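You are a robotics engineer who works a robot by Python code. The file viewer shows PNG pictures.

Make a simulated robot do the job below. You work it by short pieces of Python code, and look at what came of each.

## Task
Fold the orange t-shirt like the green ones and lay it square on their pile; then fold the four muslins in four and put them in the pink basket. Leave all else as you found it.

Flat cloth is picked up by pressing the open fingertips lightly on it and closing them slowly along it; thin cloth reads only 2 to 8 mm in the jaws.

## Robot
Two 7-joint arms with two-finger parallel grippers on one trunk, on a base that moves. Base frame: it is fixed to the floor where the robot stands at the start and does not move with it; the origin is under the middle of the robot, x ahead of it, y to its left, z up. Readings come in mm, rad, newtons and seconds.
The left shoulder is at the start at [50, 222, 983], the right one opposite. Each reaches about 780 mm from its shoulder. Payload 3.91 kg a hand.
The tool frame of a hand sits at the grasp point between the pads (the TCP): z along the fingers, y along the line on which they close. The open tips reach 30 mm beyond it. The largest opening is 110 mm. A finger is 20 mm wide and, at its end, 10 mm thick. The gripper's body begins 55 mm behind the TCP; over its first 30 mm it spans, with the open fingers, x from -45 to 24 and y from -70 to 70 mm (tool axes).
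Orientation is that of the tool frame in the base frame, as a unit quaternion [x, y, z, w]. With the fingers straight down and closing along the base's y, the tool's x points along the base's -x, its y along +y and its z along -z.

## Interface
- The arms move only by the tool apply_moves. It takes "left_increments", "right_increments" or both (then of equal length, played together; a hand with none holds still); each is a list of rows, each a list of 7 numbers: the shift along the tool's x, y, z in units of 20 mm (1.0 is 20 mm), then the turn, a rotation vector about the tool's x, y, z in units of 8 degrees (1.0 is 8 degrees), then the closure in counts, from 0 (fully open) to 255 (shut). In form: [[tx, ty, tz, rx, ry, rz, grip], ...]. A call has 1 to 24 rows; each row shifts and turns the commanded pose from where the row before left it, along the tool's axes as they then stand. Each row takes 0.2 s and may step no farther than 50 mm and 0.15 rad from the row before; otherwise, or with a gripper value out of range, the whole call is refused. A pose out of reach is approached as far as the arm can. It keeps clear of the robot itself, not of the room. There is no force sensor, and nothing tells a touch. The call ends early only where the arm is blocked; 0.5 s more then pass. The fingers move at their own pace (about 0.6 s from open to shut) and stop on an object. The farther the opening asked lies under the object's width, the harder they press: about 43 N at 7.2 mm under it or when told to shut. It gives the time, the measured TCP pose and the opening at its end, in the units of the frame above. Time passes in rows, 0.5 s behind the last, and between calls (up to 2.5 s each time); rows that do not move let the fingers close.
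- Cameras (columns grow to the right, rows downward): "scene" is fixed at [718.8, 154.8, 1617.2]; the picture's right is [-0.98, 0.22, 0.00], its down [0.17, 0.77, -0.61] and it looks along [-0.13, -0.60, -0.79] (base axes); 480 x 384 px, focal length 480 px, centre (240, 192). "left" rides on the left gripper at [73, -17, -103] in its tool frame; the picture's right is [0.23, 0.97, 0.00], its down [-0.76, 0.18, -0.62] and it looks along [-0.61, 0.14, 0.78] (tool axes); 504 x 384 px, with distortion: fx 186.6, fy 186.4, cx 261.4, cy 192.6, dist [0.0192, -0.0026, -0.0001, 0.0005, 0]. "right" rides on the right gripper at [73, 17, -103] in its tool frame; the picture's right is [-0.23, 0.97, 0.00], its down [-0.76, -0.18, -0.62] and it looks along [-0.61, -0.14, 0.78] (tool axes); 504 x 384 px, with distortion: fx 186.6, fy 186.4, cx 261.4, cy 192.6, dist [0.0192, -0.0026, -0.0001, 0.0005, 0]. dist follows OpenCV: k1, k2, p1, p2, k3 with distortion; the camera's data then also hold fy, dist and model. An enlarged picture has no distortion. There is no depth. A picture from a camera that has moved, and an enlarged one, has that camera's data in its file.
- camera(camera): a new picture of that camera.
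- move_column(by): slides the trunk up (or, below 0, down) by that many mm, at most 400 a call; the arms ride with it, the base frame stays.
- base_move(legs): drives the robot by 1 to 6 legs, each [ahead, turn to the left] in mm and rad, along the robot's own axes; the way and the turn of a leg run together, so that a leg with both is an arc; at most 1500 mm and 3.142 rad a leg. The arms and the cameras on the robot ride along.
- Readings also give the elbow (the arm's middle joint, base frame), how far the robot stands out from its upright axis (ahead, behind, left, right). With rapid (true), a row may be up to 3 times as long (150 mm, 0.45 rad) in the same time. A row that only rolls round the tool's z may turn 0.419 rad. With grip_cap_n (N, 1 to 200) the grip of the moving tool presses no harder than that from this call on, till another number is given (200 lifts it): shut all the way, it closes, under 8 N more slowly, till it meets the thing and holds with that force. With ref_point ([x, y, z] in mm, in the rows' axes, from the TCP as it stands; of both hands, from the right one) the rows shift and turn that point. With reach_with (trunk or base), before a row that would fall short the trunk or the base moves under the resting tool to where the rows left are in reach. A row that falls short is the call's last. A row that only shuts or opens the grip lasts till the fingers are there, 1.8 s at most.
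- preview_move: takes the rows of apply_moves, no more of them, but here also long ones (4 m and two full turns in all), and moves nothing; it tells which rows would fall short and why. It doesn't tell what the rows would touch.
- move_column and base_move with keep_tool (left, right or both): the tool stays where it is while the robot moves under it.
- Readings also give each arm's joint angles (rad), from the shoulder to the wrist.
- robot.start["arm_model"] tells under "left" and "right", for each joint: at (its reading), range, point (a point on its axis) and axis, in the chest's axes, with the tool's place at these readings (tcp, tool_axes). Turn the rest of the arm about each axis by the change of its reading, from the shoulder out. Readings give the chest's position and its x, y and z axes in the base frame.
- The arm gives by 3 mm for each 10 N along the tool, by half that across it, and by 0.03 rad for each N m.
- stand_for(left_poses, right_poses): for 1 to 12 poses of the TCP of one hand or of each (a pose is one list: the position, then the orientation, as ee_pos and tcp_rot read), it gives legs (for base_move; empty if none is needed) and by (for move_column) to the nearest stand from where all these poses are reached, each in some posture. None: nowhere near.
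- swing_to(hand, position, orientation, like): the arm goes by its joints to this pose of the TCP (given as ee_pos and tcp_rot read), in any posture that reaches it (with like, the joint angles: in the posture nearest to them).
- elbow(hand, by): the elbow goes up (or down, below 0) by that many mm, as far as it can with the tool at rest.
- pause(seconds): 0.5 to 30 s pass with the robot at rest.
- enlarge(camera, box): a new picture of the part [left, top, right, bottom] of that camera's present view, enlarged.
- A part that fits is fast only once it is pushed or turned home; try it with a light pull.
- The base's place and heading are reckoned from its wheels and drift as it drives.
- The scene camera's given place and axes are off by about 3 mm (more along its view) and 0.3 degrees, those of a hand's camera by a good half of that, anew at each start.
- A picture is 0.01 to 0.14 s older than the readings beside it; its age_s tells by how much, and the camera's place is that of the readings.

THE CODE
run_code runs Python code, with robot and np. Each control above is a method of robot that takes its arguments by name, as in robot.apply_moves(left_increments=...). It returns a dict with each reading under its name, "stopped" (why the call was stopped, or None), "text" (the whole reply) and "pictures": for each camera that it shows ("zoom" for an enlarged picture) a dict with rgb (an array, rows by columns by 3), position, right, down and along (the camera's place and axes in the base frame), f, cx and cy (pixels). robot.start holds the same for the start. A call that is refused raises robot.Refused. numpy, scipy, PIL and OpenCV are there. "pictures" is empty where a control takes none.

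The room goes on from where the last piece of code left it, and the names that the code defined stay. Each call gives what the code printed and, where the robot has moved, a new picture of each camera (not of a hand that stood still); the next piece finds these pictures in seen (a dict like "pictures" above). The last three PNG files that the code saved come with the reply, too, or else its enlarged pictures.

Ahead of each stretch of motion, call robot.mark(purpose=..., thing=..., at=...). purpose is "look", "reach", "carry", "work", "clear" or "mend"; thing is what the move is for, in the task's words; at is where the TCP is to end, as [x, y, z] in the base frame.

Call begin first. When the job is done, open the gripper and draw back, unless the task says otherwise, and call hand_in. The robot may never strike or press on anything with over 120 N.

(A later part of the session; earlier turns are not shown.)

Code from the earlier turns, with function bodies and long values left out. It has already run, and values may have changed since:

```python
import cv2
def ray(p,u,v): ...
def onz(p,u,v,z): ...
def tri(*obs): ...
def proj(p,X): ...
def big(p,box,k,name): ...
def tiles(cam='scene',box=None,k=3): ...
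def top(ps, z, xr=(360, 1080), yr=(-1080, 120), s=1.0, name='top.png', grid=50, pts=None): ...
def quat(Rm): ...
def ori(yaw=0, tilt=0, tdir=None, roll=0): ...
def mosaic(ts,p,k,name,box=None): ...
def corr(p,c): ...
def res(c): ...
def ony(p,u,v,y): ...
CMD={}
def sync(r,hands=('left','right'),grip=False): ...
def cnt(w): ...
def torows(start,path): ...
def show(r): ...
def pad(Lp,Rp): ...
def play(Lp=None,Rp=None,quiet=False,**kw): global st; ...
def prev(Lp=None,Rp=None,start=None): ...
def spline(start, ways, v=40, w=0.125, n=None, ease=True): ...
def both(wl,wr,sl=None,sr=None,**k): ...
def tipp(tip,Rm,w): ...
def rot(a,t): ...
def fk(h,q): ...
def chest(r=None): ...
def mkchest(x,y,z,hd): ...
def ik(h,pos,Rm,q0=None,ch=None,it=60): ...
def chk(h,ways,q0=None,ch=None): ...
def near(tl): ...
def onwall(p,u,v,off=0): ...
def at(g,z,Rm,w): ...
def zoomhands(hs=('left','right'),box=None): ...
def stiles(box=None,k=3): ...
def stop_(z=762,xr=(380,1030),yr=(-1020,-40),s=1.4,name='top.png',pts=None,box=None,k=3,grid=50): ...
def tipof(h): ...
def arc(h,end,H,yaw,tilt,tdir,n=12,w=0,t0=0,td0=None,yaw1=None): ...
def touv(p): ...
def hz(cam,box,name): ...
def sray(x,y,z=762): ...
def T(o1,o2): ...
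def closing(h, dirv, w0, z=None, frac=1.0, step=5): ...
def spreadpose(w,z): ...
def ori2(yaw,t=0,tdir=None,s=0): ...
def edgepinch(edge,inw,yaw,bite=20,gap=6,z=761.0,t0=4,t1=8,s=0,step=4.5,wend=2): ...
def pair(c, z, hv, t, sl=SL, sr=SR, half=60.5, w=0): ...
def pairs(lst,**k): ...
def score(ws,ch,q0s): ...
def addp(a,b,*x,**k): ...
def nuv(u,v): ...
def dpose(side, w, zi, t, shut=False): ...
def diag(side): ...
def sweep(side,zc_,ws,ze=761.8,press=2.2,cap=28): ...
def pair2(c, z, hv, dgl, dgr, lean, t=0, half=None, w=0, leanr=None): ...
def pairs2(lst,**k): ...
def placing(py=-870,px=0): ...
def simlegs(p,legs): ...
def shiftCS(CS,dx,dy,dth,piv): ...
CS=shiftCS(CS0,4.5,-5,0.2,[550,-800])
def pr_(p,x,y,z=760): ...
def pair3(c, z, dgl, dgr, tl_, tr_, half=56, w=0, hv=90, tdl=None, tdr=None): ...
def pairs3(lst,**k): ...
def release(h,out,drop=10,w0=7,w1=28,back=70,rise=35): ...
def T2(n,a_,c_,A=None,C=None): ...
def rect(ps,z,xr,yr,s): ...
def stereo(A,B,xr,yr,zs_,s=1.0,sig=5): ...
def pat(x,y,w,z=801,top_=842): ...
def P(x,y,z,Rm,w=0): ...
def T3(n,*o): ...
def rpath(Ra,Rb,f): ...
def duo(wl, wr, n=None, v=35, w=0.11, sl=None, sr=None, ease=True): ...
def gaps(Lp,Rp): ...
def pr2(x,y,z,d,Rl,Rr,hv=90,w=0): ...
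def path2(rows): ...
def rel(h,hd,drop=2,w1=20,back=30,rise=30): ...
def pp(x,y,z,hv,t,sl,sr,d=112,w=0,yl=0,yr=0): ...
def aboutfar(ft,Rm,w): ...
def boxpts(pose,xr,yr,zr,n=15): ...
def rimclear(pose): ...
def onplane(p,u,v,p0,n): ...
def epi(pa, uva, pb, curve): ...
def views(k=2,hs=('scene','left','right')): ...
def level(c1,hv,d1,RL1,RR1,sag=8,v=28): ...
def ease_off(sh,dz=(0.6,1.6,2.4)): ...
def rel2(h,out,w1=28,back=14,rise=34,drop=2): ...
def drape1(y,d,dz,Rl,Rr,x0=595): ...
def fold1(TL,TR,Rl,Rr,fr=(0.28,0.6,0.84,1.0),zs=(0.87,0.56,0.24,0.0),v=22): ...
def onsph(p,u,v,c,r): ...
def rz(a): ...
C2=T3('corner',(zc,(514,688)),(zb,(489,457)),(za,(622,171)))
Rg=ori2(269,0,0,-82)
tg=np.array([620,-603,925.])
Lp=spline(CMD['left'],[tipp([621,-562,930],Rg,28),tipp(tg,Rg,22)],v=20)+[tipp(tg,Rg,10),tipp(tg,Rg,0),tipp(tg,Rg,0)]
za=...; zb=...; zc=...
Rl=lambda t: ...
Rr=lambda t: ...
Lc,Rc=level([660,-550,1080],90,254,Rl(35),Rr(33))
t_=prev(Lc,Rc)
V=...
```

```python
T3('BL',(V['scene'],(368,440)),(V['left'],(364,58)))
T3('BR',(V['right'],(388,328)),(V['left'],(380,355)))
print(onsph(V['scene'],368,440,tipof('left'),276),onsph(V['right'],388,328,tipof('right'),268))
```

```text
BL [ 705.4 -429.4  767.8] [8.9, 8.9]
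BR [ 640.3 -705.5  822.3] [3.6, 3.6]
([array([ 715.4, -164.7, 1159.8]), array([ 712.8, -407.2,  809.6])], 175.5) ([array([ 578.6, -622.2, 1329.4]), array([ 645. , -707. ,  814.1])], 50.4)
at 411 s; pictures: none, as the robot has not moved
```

```python
def lowpurple(p,lo=(115,60,90),hi=(150,255,255),box=(100,150,300,260)):
    hsv=cv2.cvtColor(np.ascontiguousarray(p['rgb']),cv2.COLOR_RGB2HSV);m=cv2.inRange(hsv,lo,hi)>0
    mm=np.zeros_like(m);mm[box[1]:box[3],box[0]:box[2]]=m[box[1]:box[3],box[0]:box[2]]
    vs,us=np.nonzero(mm);i=vs.argmax();return us[i],vs[i]
for k in range(6):
    r=robot.camera(camera='scene');print(r.get('t'),lowpurple(r['pictures']['scene']))
```

```text
None (np.int64(194), np.int64(220))
None (np.int64(196), np.int64(218))
None (np.int64(196), np.int64(218))
None (np.int64(196), np.int64(218))
None (np.int64(194), np.int64(219))
None (np.int64(194), np.int64(219))
at 413 s; pictures: none, as the robot has not moved
```

```python
st=robot.pause(seconds=2)
print(lowpurple(robot.camera(camera='scene')['pictures']['scene']))
Lc,Rc=drape1(-550,260,-4,Rl,Rr)
t_=prev(Lc,Rc);print(len(Lc),t_)
if 'short' not in t_:
    robot.mark(purpose='work',thing='purple muslin',at=[768,-550,928])
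    play(Lc,Rc);V=views()
```

```text
(np.int64(195), np.int64(219))
14 every row is in reach
left [ 771.9 -414.2  927.4] err [ 1.4 -1.9 -2.2] ang 0.4 w 1.4 q [1.97, 1.27, -1.7, 1.7, -1.45, 1.33, 2.06] elb [466.0, -210.0, 1025.0]
right [ 768.6 -687.3  926.8] err [ 0.8  1.  -1.3] ang 0.1 w 1.9 q [1.81, 0.08, -1.58, 1.22, -1.59, 1.13, -0.7] elb [494.0, -959.0, 1056.0]
t 421.1 chest [210.9, -665.9, 984.8] stopped None
at 422 s; pictures: scene, right, left, scene.png, left.png, right.png
```

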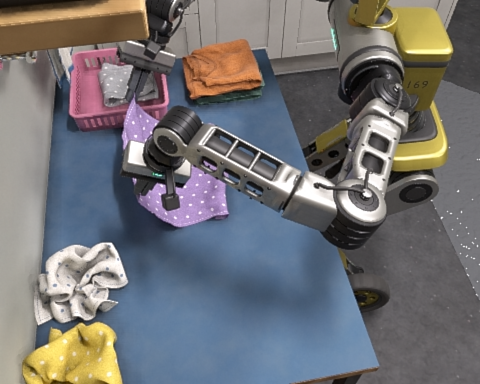

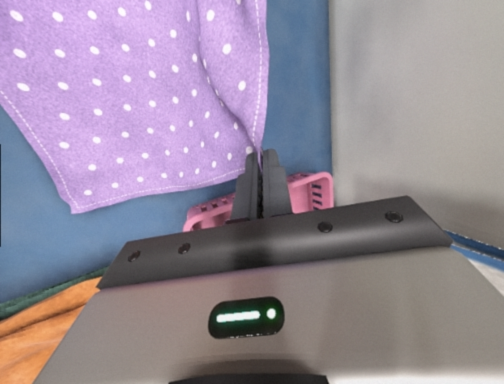

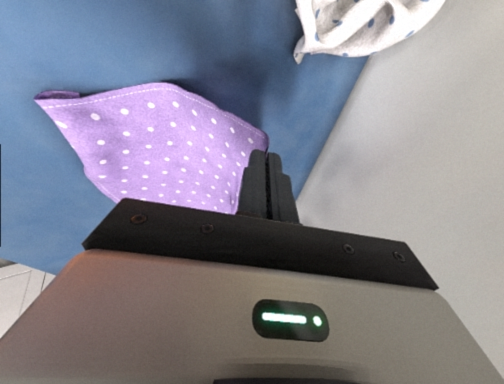

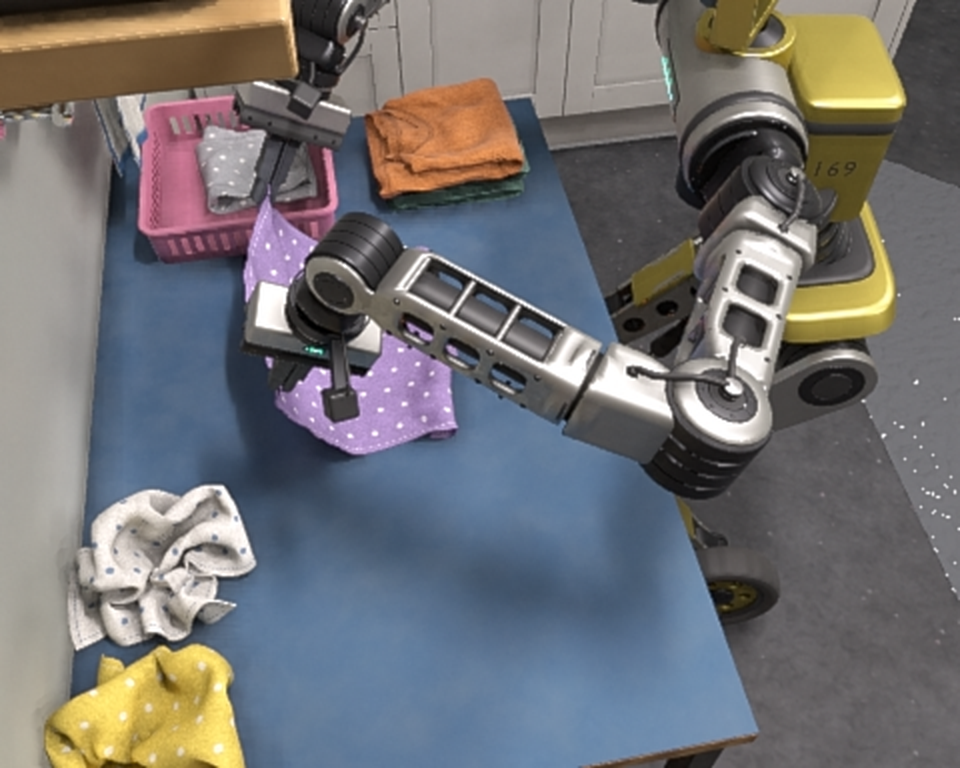

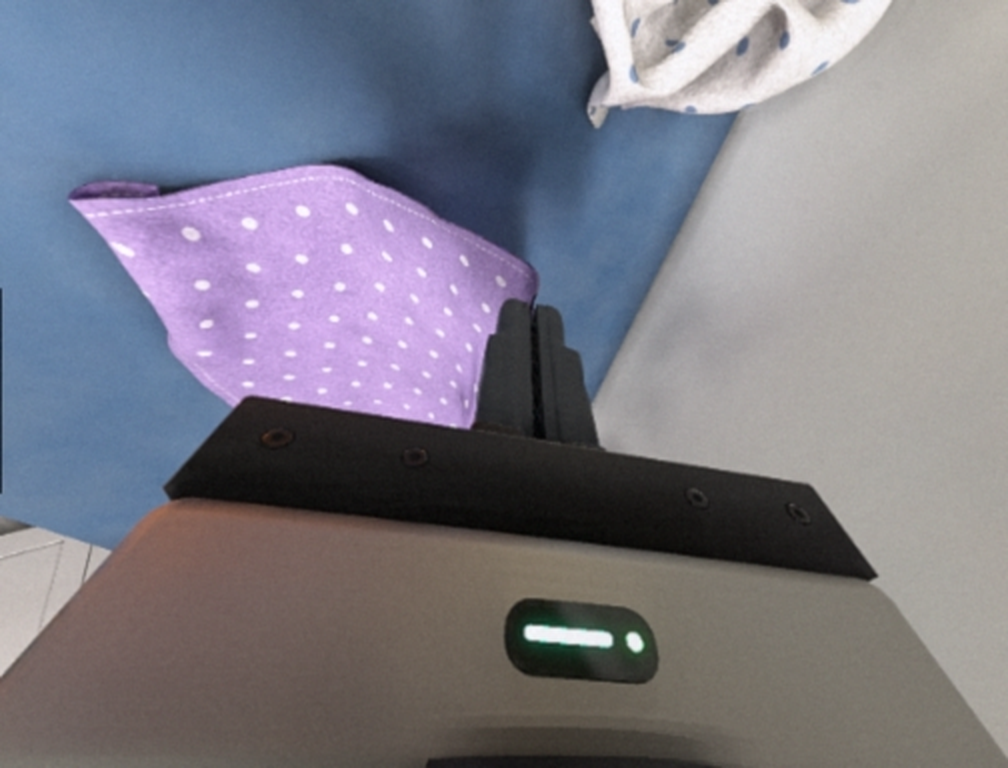

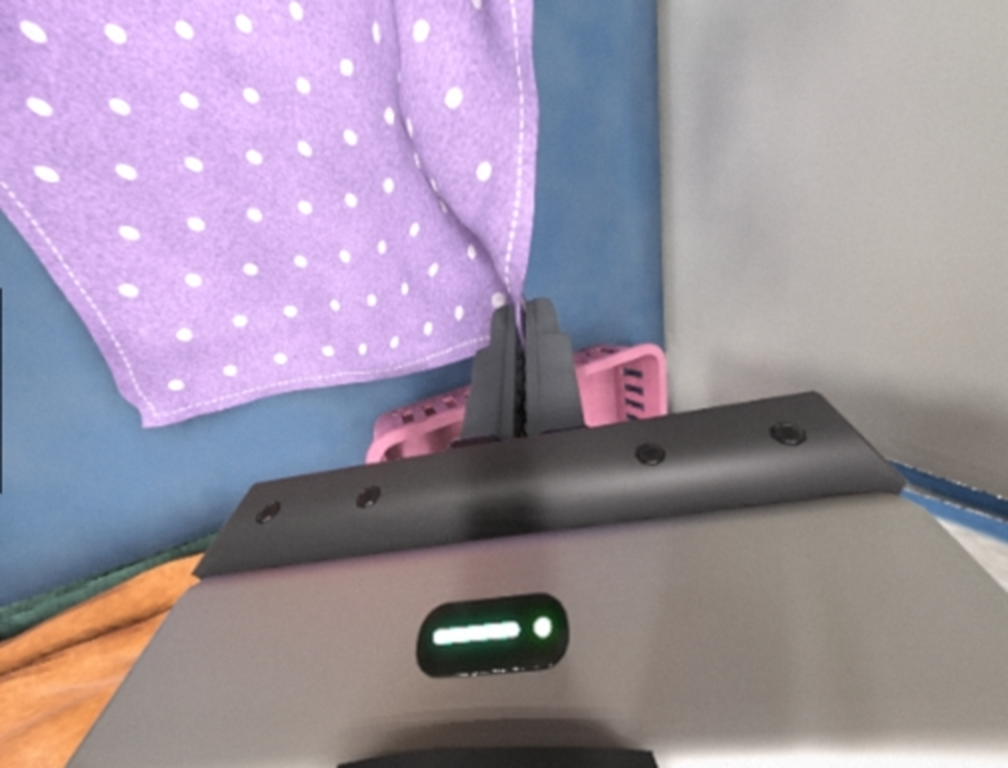

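```python
zb=hz('left',[15,60,175,185],'zb.png')
zc=corr(hz('scene',[160,170,250,245],'zc.png'),CS)
print(onz(V['left'],70/2,200/2,770),onz(V['left'],160/2,186/2,762),onz(V['right'],143/2,428/2,762),onz(V['left'],168/2,340/2,762))
```

```text
[ 614.9 -427.1  770. ] [ 646.9 -426.8  762. ] [ 597.4 -709.2  762. ] [ 599.  -522.3  762. ]
at 425 s; pictures: zb.png, zc.png
```

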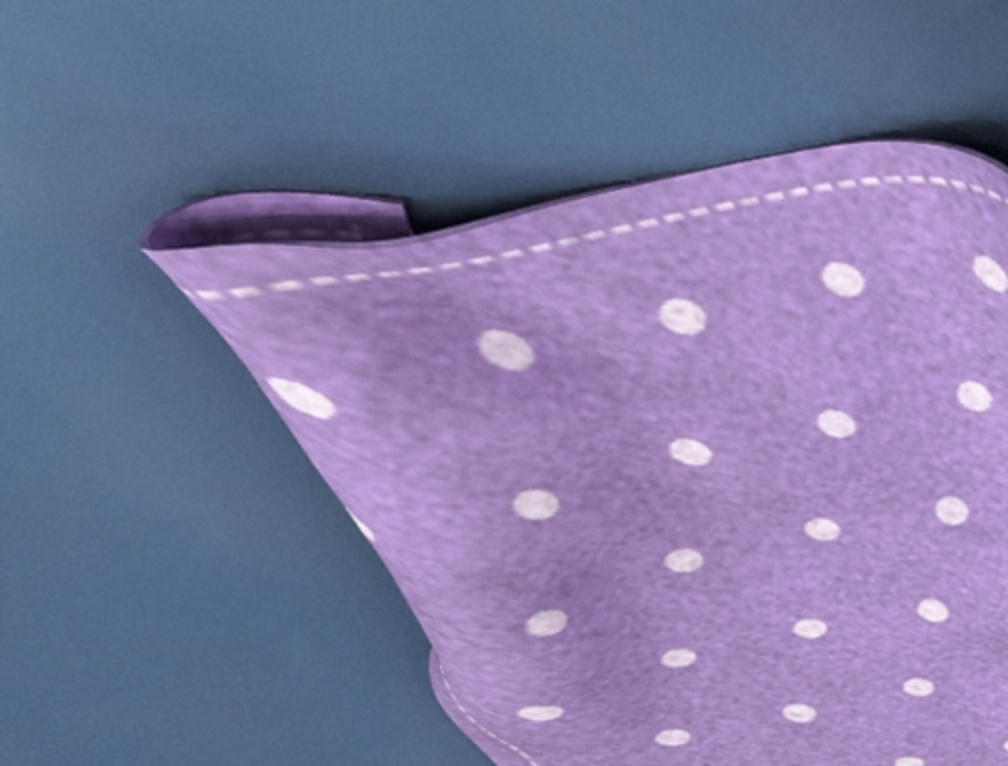

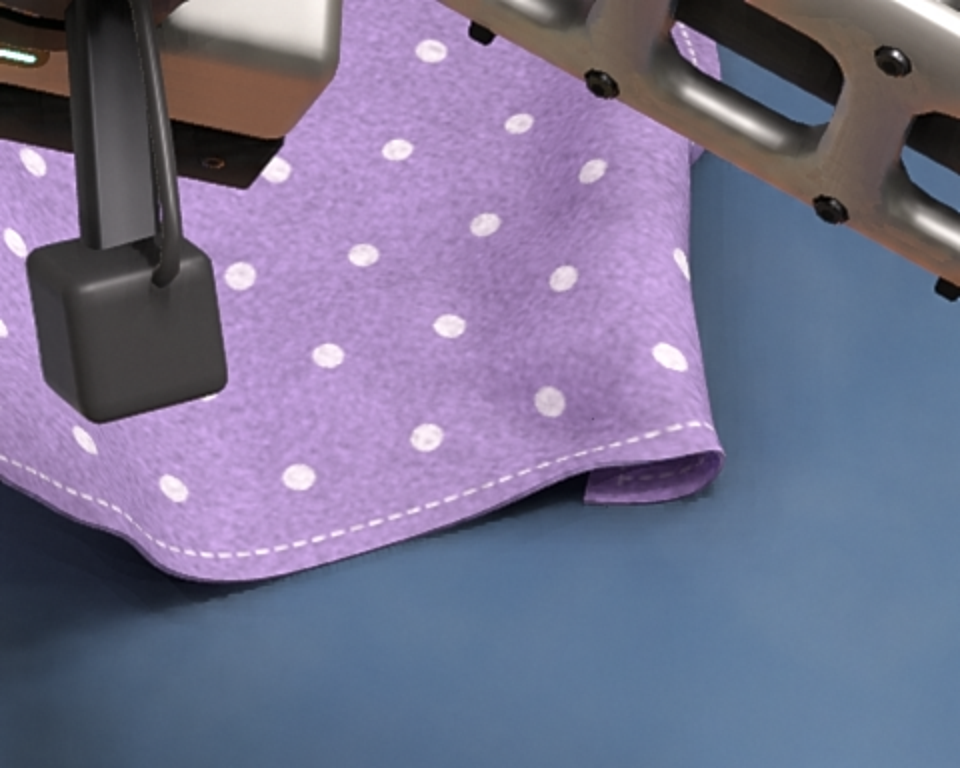

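```python
ks=[pr2(815,-546,918,260,Rl(26),Rr(31)),pr2(846,-542,920,260,Rl(26),Rr(32))]
Lc,Rc=duo([k[0] for k in ks],[k[1] for k in ks],v=14)
t_=prev(Lc,Rc);print(len(Lc),t_)
if 'short' not in t_:
    robot.mark(purpose='mend',thing='purple muslin',at=[832,-542,945])
    play(Lc,Rc);V=views()
```

```text
6 every row is in reach
left [ 834.8 -406.   944.5] err [ 0.8 -1.7 -1.9] ang 0.5 w 1.4 q [1.97, 1.09, -1.72, 1.36, -1.39, 1.31, 1.89] elb [503.0, -242.0, 1041.0]
right [ 831.7 -679.5  943.8] err [ 0.7  0.8 -0.8] ang 0.2 w 1.9 q [1.79, -0.15, -1.53, 0.72, -1.53, 1.14, -1.0] elb [503.0, -892.0, 1049.0]
t 429.2 chest [210.9, -665.9, 984.1] stopped None
at 430 s; pictures: scene, right, left, scene.png, left.png, right.png
```

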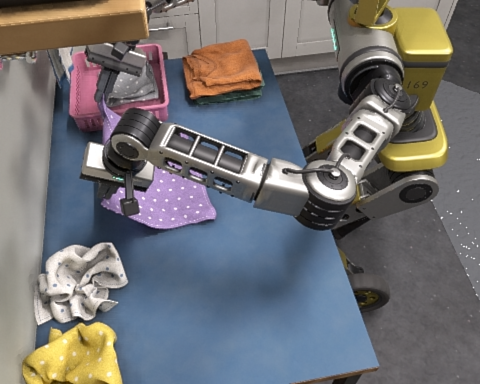

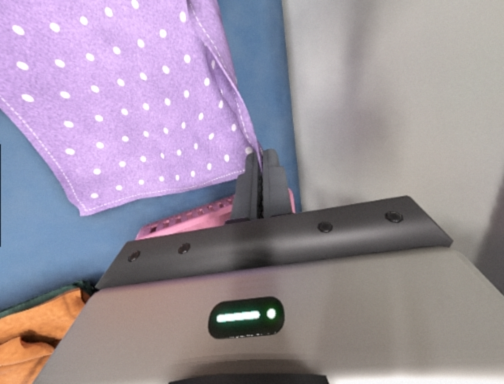

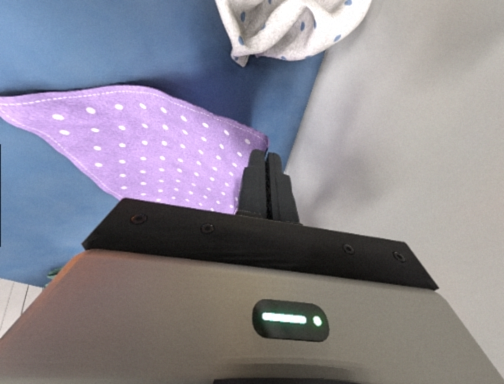

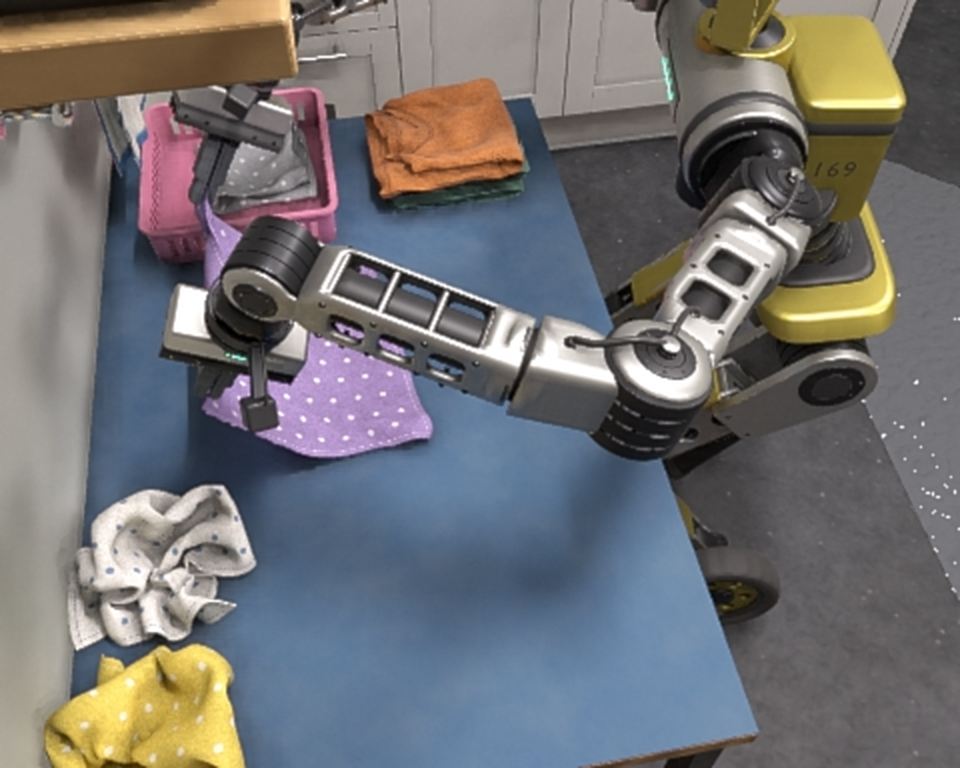

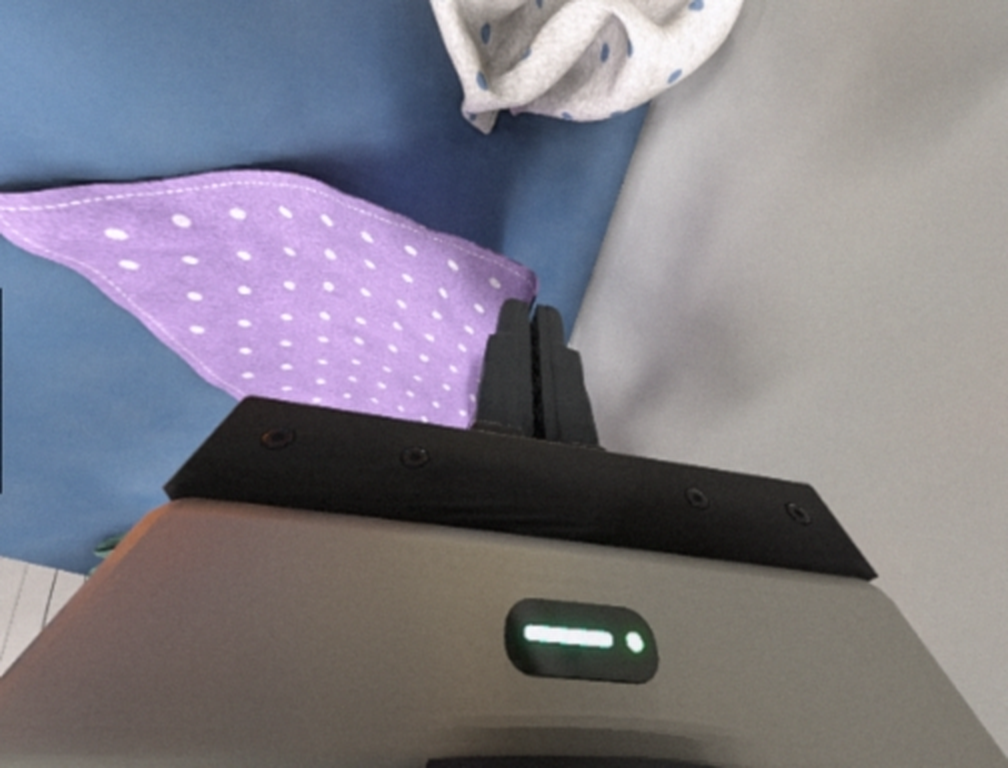

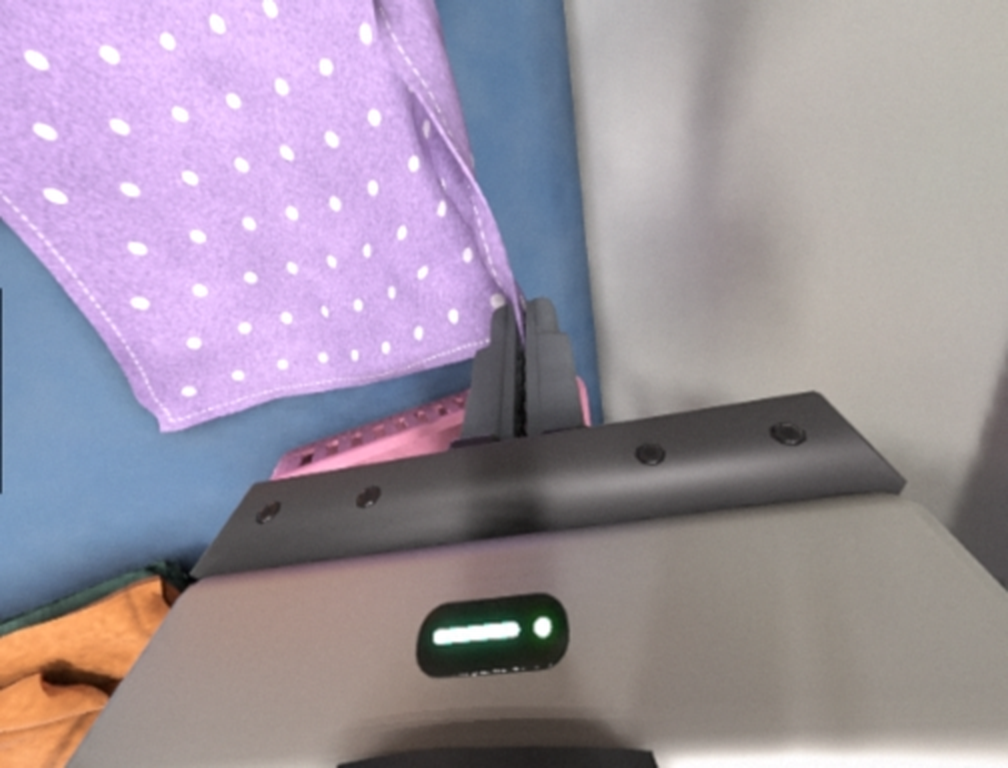

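```python
zc=corr(hz('scene',[140,165,230,240],'zc.png'),CS)
print('BR',onz(V['right'],162/2,432/2,762),[np.round(onz(V['right'],u/2,v/2,762)) for u,v in [(120,365),(70,290),(0,213),(250,403),(320,390)]])
print('near',[np.round(onz(V['left'],u/2,v/2,762)) for u,v in [(0,235),(80,270),(150,330),(240,398),(0,193),(130,183),(260,170)]])
top([zc],763,xr=(600,820),yr=(-520,-380),s=4,name='top.png',grid=20)
zoomhands()
```

```text
BR [ 667.9 -709.   762. ] [array([ 668., -665.,  762.]), array([ 668., -623.,  762.]), array([ 661., -585.,  762.]), array([ 715., -707.,  762.]), array([ 756., -713.,  762.])]
near [array([ 634., -446.,  762.]), array([ 649., -469.,  762.]), array([ 653., -518.,  762.]), array([ 667., -605.,  762.]), array([ 648., -426.,  762.]), array([ 696., -425.,  762.]), array([ 755., -422.,  762.])]
at 430 s; pictures: zc.png, top.png, hands.png
```

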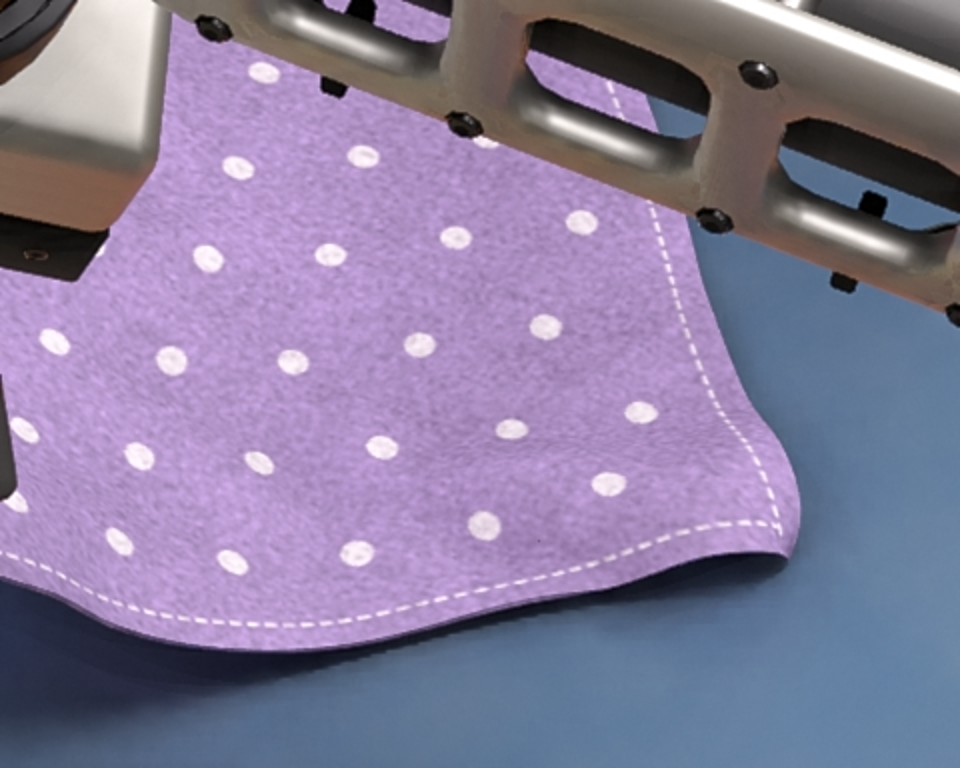

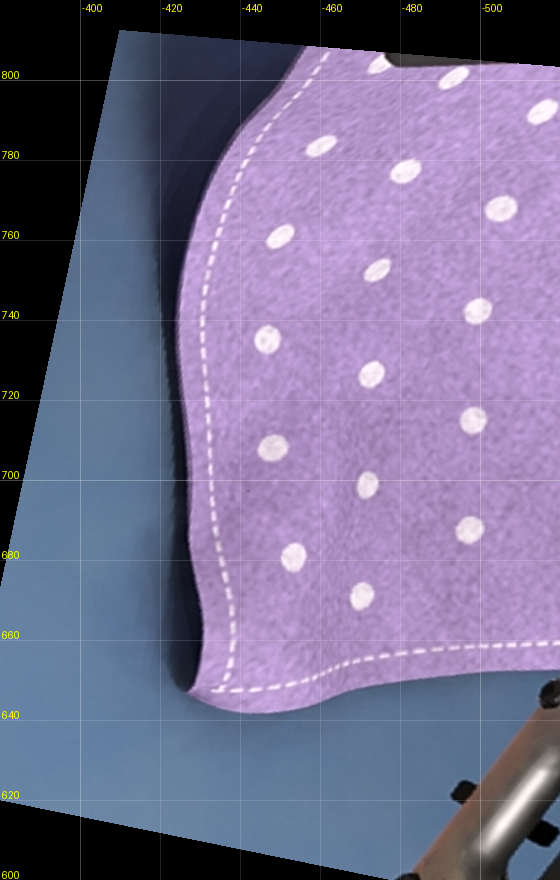

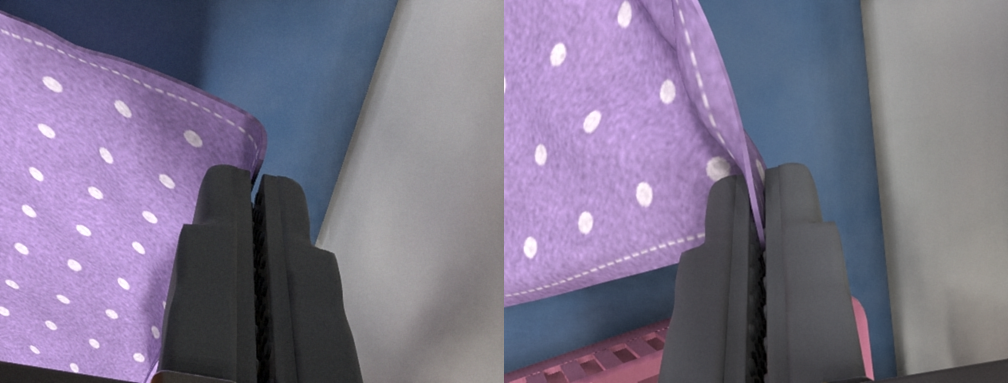

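```python
RLf=ori2(267,30,0,-15);RRf=ori2(-85,30,0,14)
Lc,Rc=fold1([652,-430,772],[684,-692,771],RLf,RRf)
t_=prev(Lc,Rc);print(len(Lc),gaps(Lc,Rc),t_,[rimclear(p) for p in Rc[-6:]])
```

```text
13 [260, 260, 261, 261, 261, 262, 262, 262, 263, 263, 263, 264, 264] every row is in reach [(np.float64(79.9), None), (np.float64(71.8), None), (np.float64(64.8), None), (np.float64(56.0), None), (np.float64(46.9), None), (np.float64(42.2), None)]
at 430 s; pictures: scene
```

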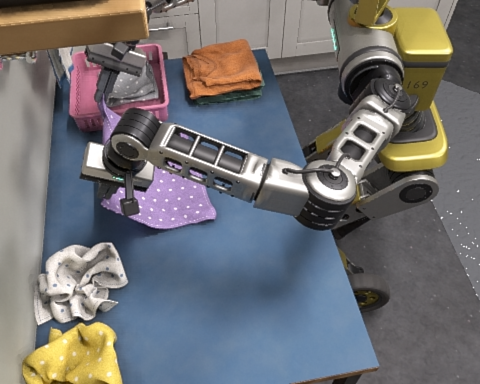

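```python
robot.mark(purpose='work',thing='purple muslin',at=[655,-560,797])
play(Lc,Rc);V=views()
```

```text
left [ 637.9 -423.2  796.6] err [ 0.  -1.  -0.7] ang 0.6 w 1.4 q [1.75, 1.72, -1.85, 2.37, -1.89, 0.99, 2.39] elb [350.0, -165.0, 974.0]
right [ 670.4 -698.6  796.8] err [0.4 0.6 0.3] ang 0.2 w 1.9 q [1.7, 0.25, -1.8, 1.78, -1.95, 1.01, -0.25] elb [484.0, -1009.0, 1019.0]
t 432.6 chest [210.9, -665.9, 983.9] stopped None
at 433 s; pictures: scene, right, left, scene.png, left.png, right.png
```

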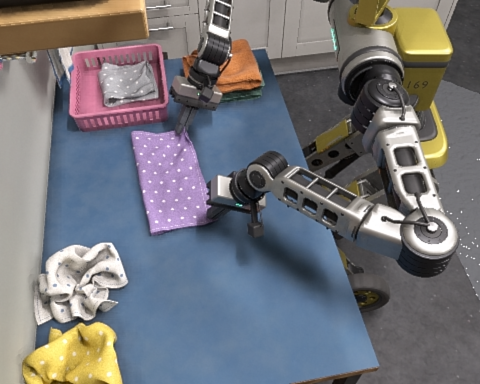

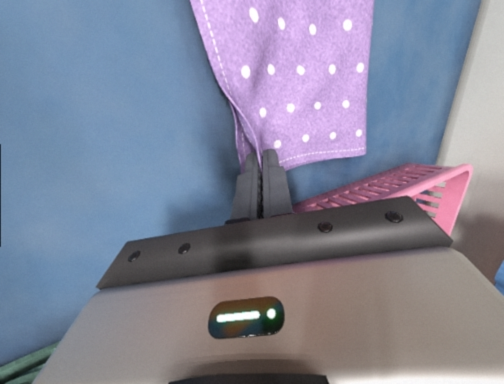

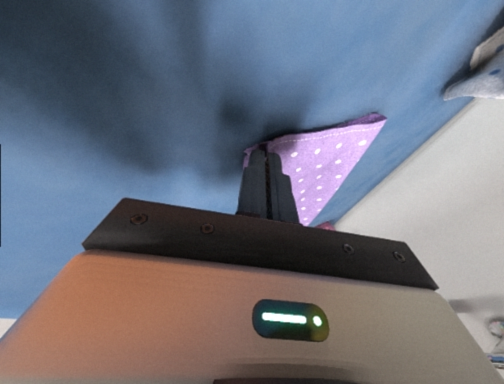

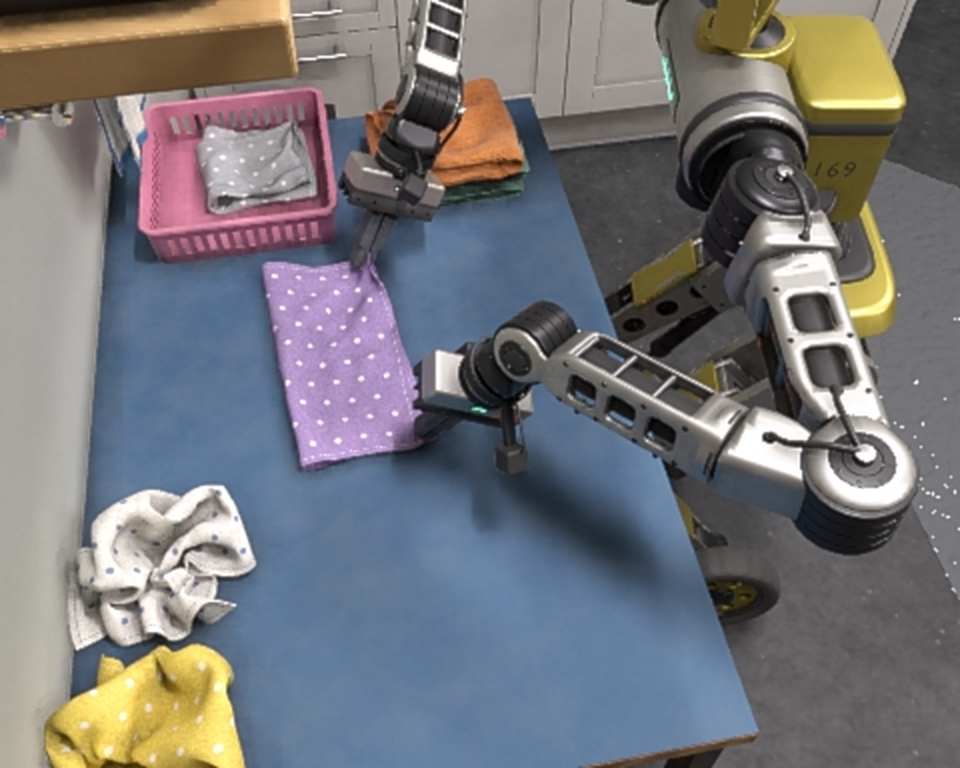

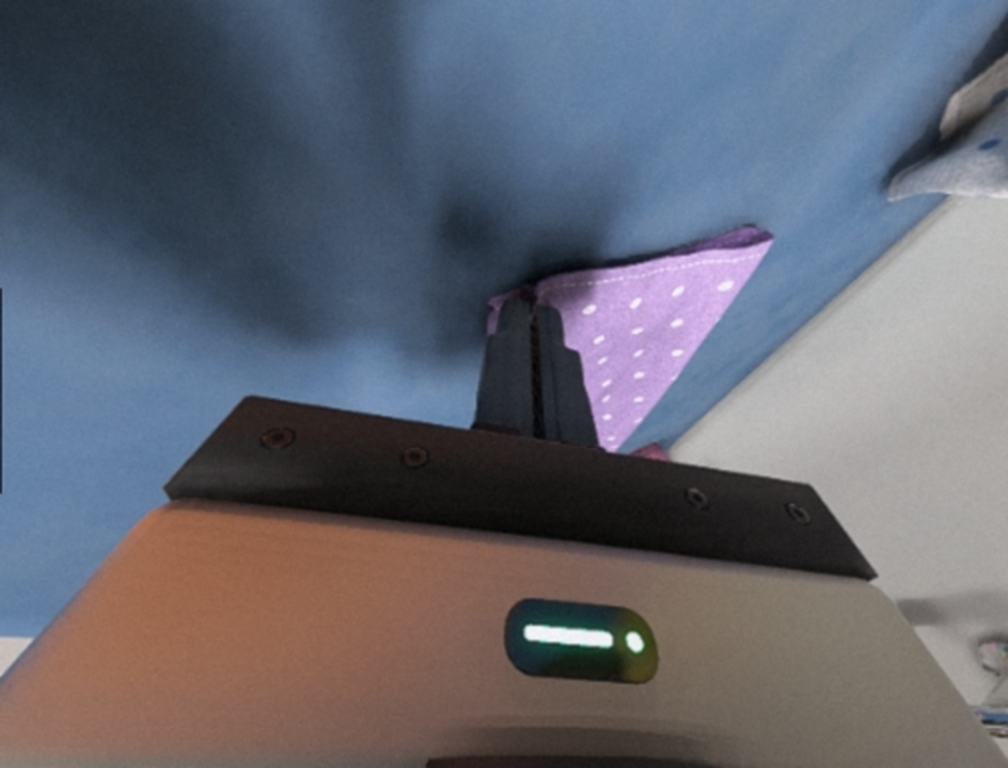

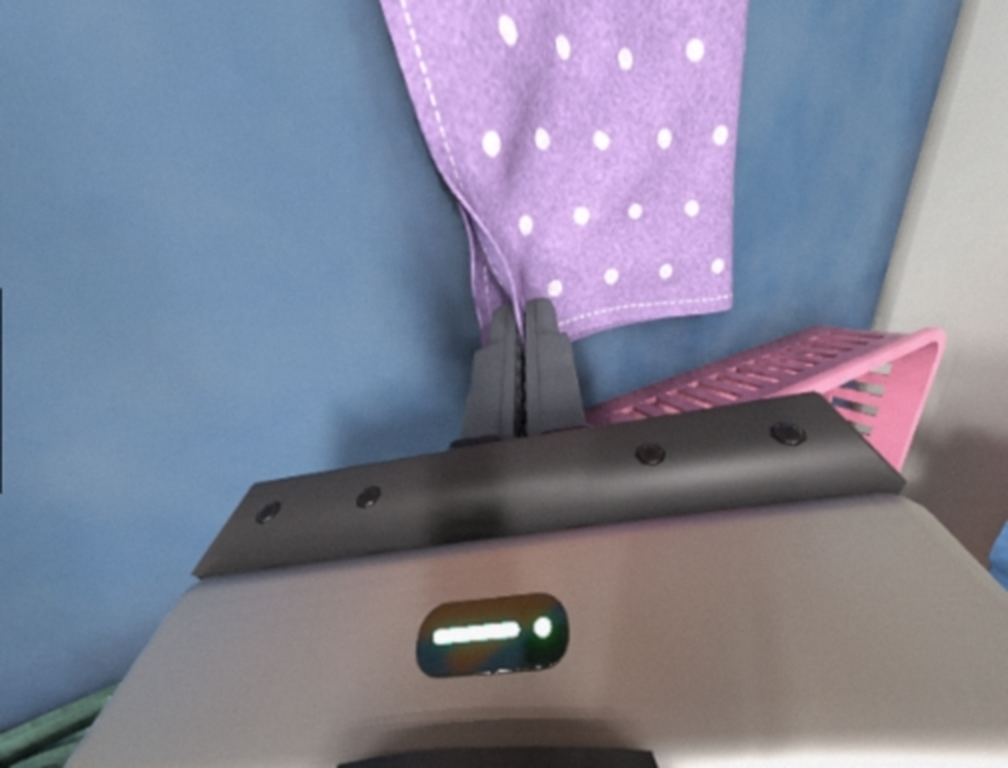

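```python
robot.mark(purpose='clear',thing='purple muslin',at=[635,-560,835])
Lp=rel2('left',175,w1=28,back=22,rise=32);Rp=rel2('right',185,w1=28,back=22,rise=32)
t_=prev(Lp,Rp);print(t_)
if 'short' not in t_:
    play(Lp,Rp)
    zc=corr(hz('scene',[110,110,250,240],'zc.png'),CS)
    za=hz('right',[200,60,380,197],'za.png')
    top([zc],764,xr=(620,840),yr=(-740,-400),s=3,name='top.png',grid=20)
```

```text
every row is in reach
left [ 611.4 -420.8  832.2] err [ 0.4 -0.9 -1.6] ang 0.4 w 28.4 q [1.87, 1.81, -1.8, 2.46, -1.78, 1.14, 2.37] elb [325.0, -163.0, 965.0]
right [ 643.5 -700.7  832.4] err [ 0.4  0.9 -0.6] ang 0.3 w 27.9 q [1.78, 0.29, -1.74, 1.9, -1.9, 1.08, -0.2] elb [476.0, -1020.0, 1040.0]
t 434.8 chest [211.0, -665.9, 984.1] stopped None
at 435 s; pictures: scene, right, left, zc.png, za.png, top.png
```

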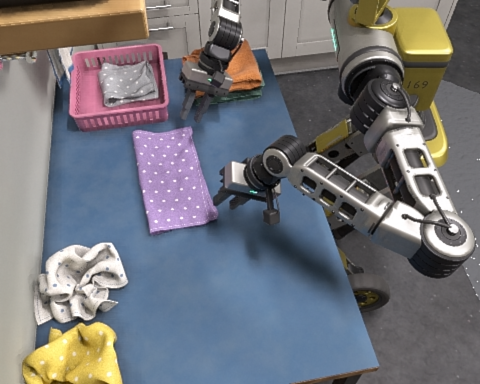

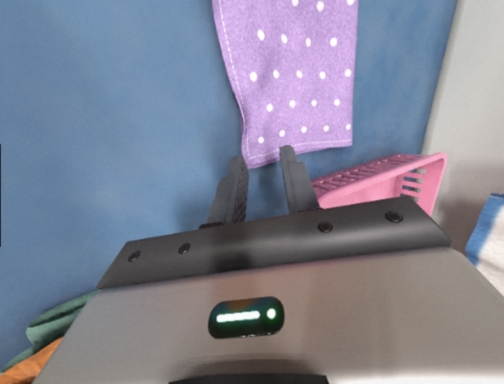

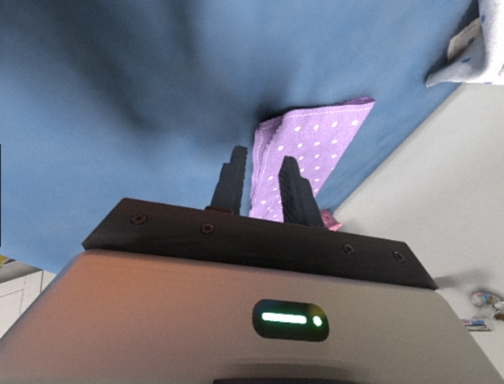

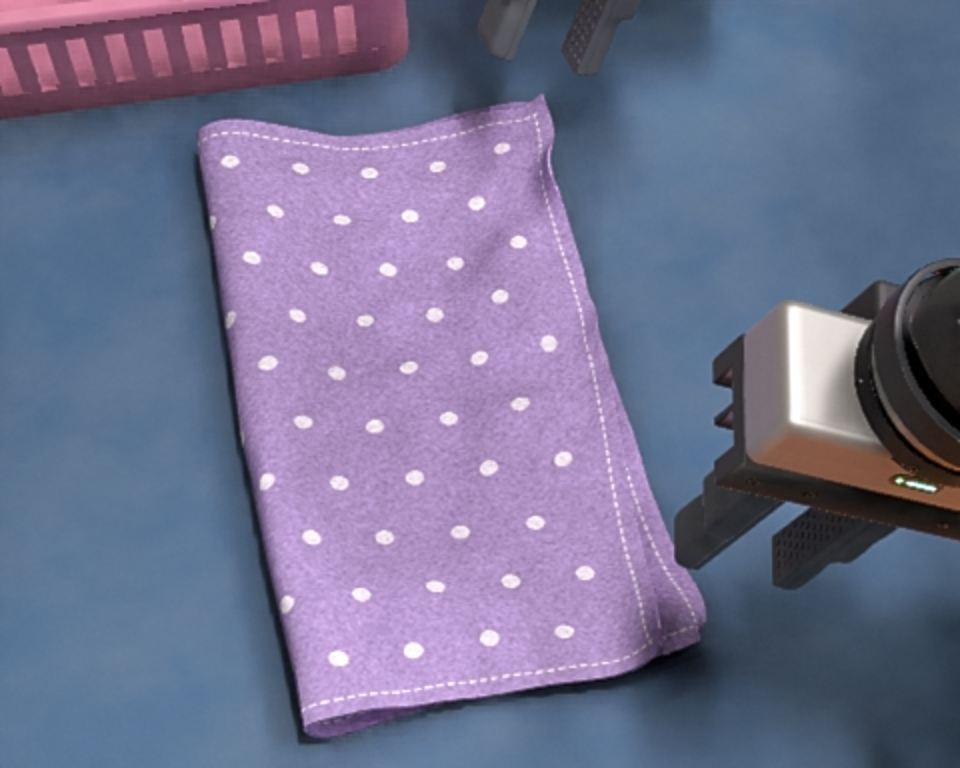

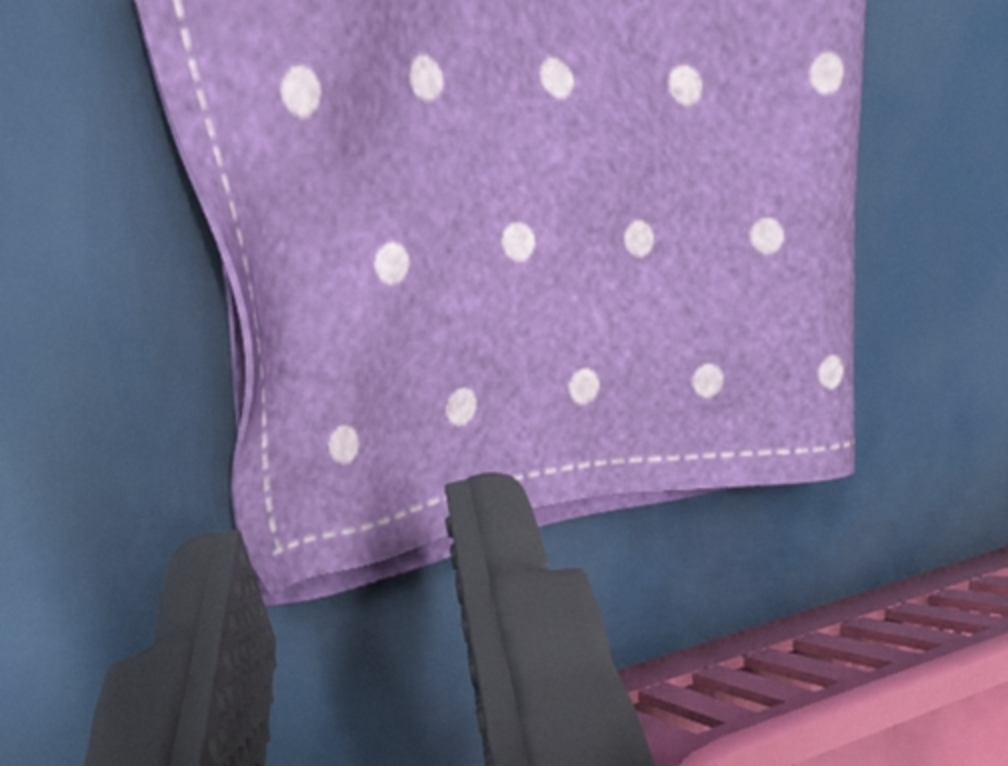

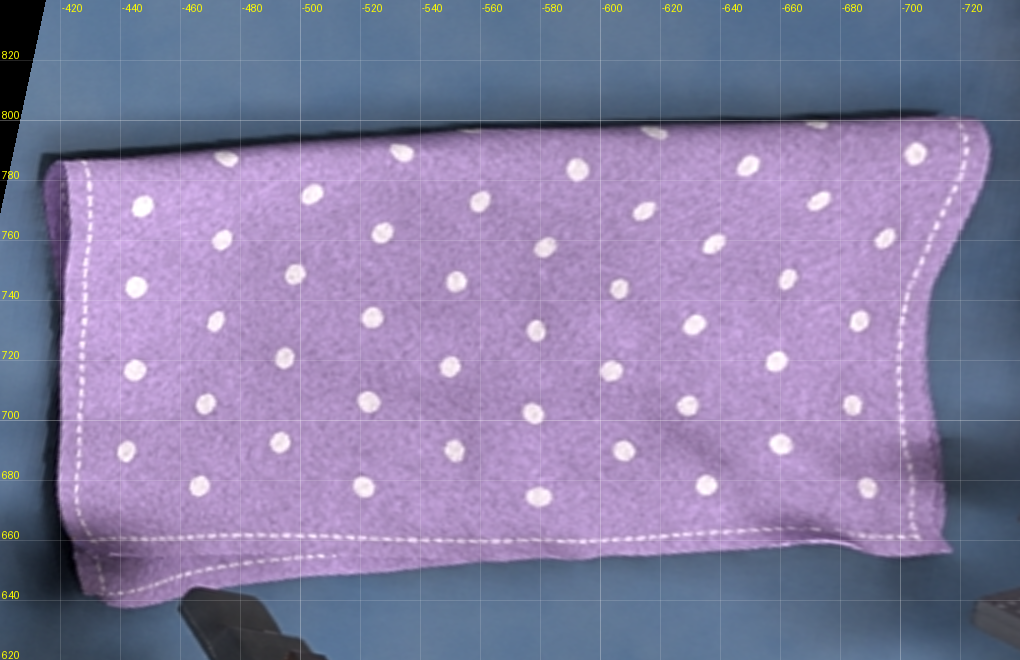

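```python
T3('corner',(zc,(543,95)),(za,(268,600)))
T3('st corner',(zc,(536,116)),(za,(277,549)))
for a,b in [((502,148),(343,444)),((437,166),(461,406)),((369,173),(584,385)),((300,168),(707,380)),((230,161),(831,371))]: T3('dot',(zc,a),(za,b))
T3('fold end',(zc,(205,125)),(za,(853,472)))
print([np.round(onz(za,u/2,v/2,761.5),1) for u,v in [(280,603),(350,590),(440,562),(560,520),(660,502)]])
```

```text
corner [ 657.  -704.9  775.4] [0.0, 0.0]
st corner [ 661.5 -697.5  771.4] [0.2, 0.2]
dot [ 677.7 -682.8  770.4] [0.2, 0.2]
dot [ 705.  -681.5  766.6] [0.5, 0.5]
dot [ 732.9 -682.4  767.5] [0.5, 0.5]
dot [ 760.1 -685.9  772.4] [0.8, 0.8]
dot [ 787.2 -688.5  779.5] [0.9, 0.9]
fold end [ 795.6 -711.1  779.6] [0.9, 0.9]
[array([ 664.3, -710.4,  761.5]), array([ 679.1, -711.6,  761.5]), array([ 699.6, -710.9,  761.5]), array([ 729.4, -709. ,  761.5]), array([ 756.4, -711. ,  761.5])]
at 435 s; pictures: none, as the robot has not moved
```

```python
dL,sL=edgepinch([782,-711],90,180,bite=26,gap=6,z=760,t0=3,t1=6,s=-10)
dR,sR=edgepinch([675,-709],90,-180,bite=27,gap=6,z=759.7,t0=3,t1=6,s=12)
sL=ease_off(sL,(0,0.6,1.2));sR=ease_off(sR,(0,0.6,1.2))
wl=[tipp([715,-540,850],ori2(225,16,10,-9),30),tipp(dL[0][0]+30*dL[0][1][:,2]+np.array([0,8,20]),dL[0][1],32),dL[0]]
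wr=[tipp([664,-700,818],ori2(-132,19,15,6),31),tipp(dR[0][0]+30*dR[0][1][:,2]+np.array([0,0,14]),dR[0][1],33),dR[0]]
Lp,Rp=duo(wl,wr)
print(len(Lp),prev(Lp+dL[1:]+sL,Rp+dR[1:]+sR),len(sL),len(sR))
for nm,ps in (('L',dL+sL),('R',dR+sR)):
    print(nm,[rimclear(p)[0] for p in ps])
D=107
car=[pp(722,-660,850,8,2,-10,13,d=D),pp(700,-645,965,32,15,-8,17,d=D),pp(696,-680,1080,58,28,-9,17,d=D),pp(722,-785,1122,80,36,-11,16,d=D,yl=-4),pp(745,-876,1108,90,38,-13,15,d=D,yl=-8)]
Lc,Rc=duo([c[0] for c in car],[c[1] for c in car],sl=sL[-1],sr=sR[-1])
print(prev(Lp[::2]+sL[-1:]+Lc,Rp[::2]+sR[-1:]+Rc))
chk('left',[dL[-1],sL[-1]],np.array(st['left_joint angles']));chk('right',[dR[-1],sR[-1]],np.array(st['right_joint angles']))
```

```text
18 every row is in reach 8 8
L [np.float64(43.3), np.float64(31.3), np.float64(24.3), np.float64(20.8), np.float64(19.3), np.float64(18.7), np.float64(18.2), np.float64(17.5), np.float64(16.9), np.float64(16.1), np.float64(15.2), np.float64(15.5), np.float64(16.1)]
R [None, None, None, None, None, None, None, None, None, None, None, None, None]
every row is in reach
  l [ 787. -703.  791.] e0 a0 [1.63, 0.05, -1.82, 0.6, -1.25, 1.65, 0.76] [ 597. -530.  998.]
  l [ 787. -689.  792.] e0 a0 [1.65, 0.06, -1.85, 0.62, -1.26, 1.67, 0.77] [ 598. -525. 1001.]
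  r [ 669. -700.  791.] e0 a0 [1.63, 0.1, -1.66, 1.5, -1.69, 1.36, 1.21] [ 500. -967.  999.]
  r [ 669. -686.  792.] e0 a0 [1.63, 0.08, -1.66, 1.49, -1.67, 1.32, 1.22] [ 501. -963.  999.]
at 435 s; pictures: scene
```

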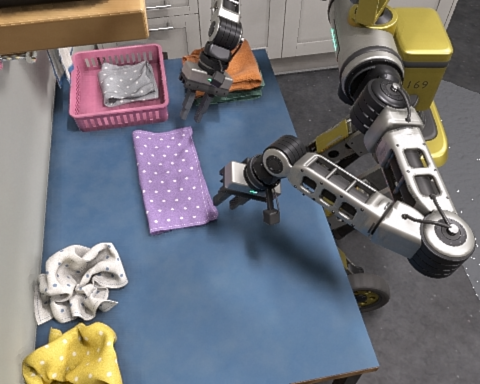

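```python
robot.mark(purpose='reach',thing='purple muslin',at=[728,-690,792])
play(Lp+dL[1:]+sL,Rp+dR[1:]+sR)
zoomhands()
```

```text
left [ 788.6 -691.7  796. ] err [ 1.4 -2.6  3.7] ang 0.7 w 3.9 q [1.62, 0.06, -1.75, 0.6, -1.35, 1.7, 0.76] elb [598.0, -526.0, 995.0]
right [ 669.1 -685.9  793.1] err [0.3 0.2 0.9] ang 0.3 w 6.5 q [1.62, 0.08, -1.66, 1.48, -1.67, 1.32, 1.22] elb [502.0, -962.0, 999.0]
t 441.8 chest [210.4, -666.1, 984.4] stopped None
at 442 s; pictures: scene, right, left, hands.png
```

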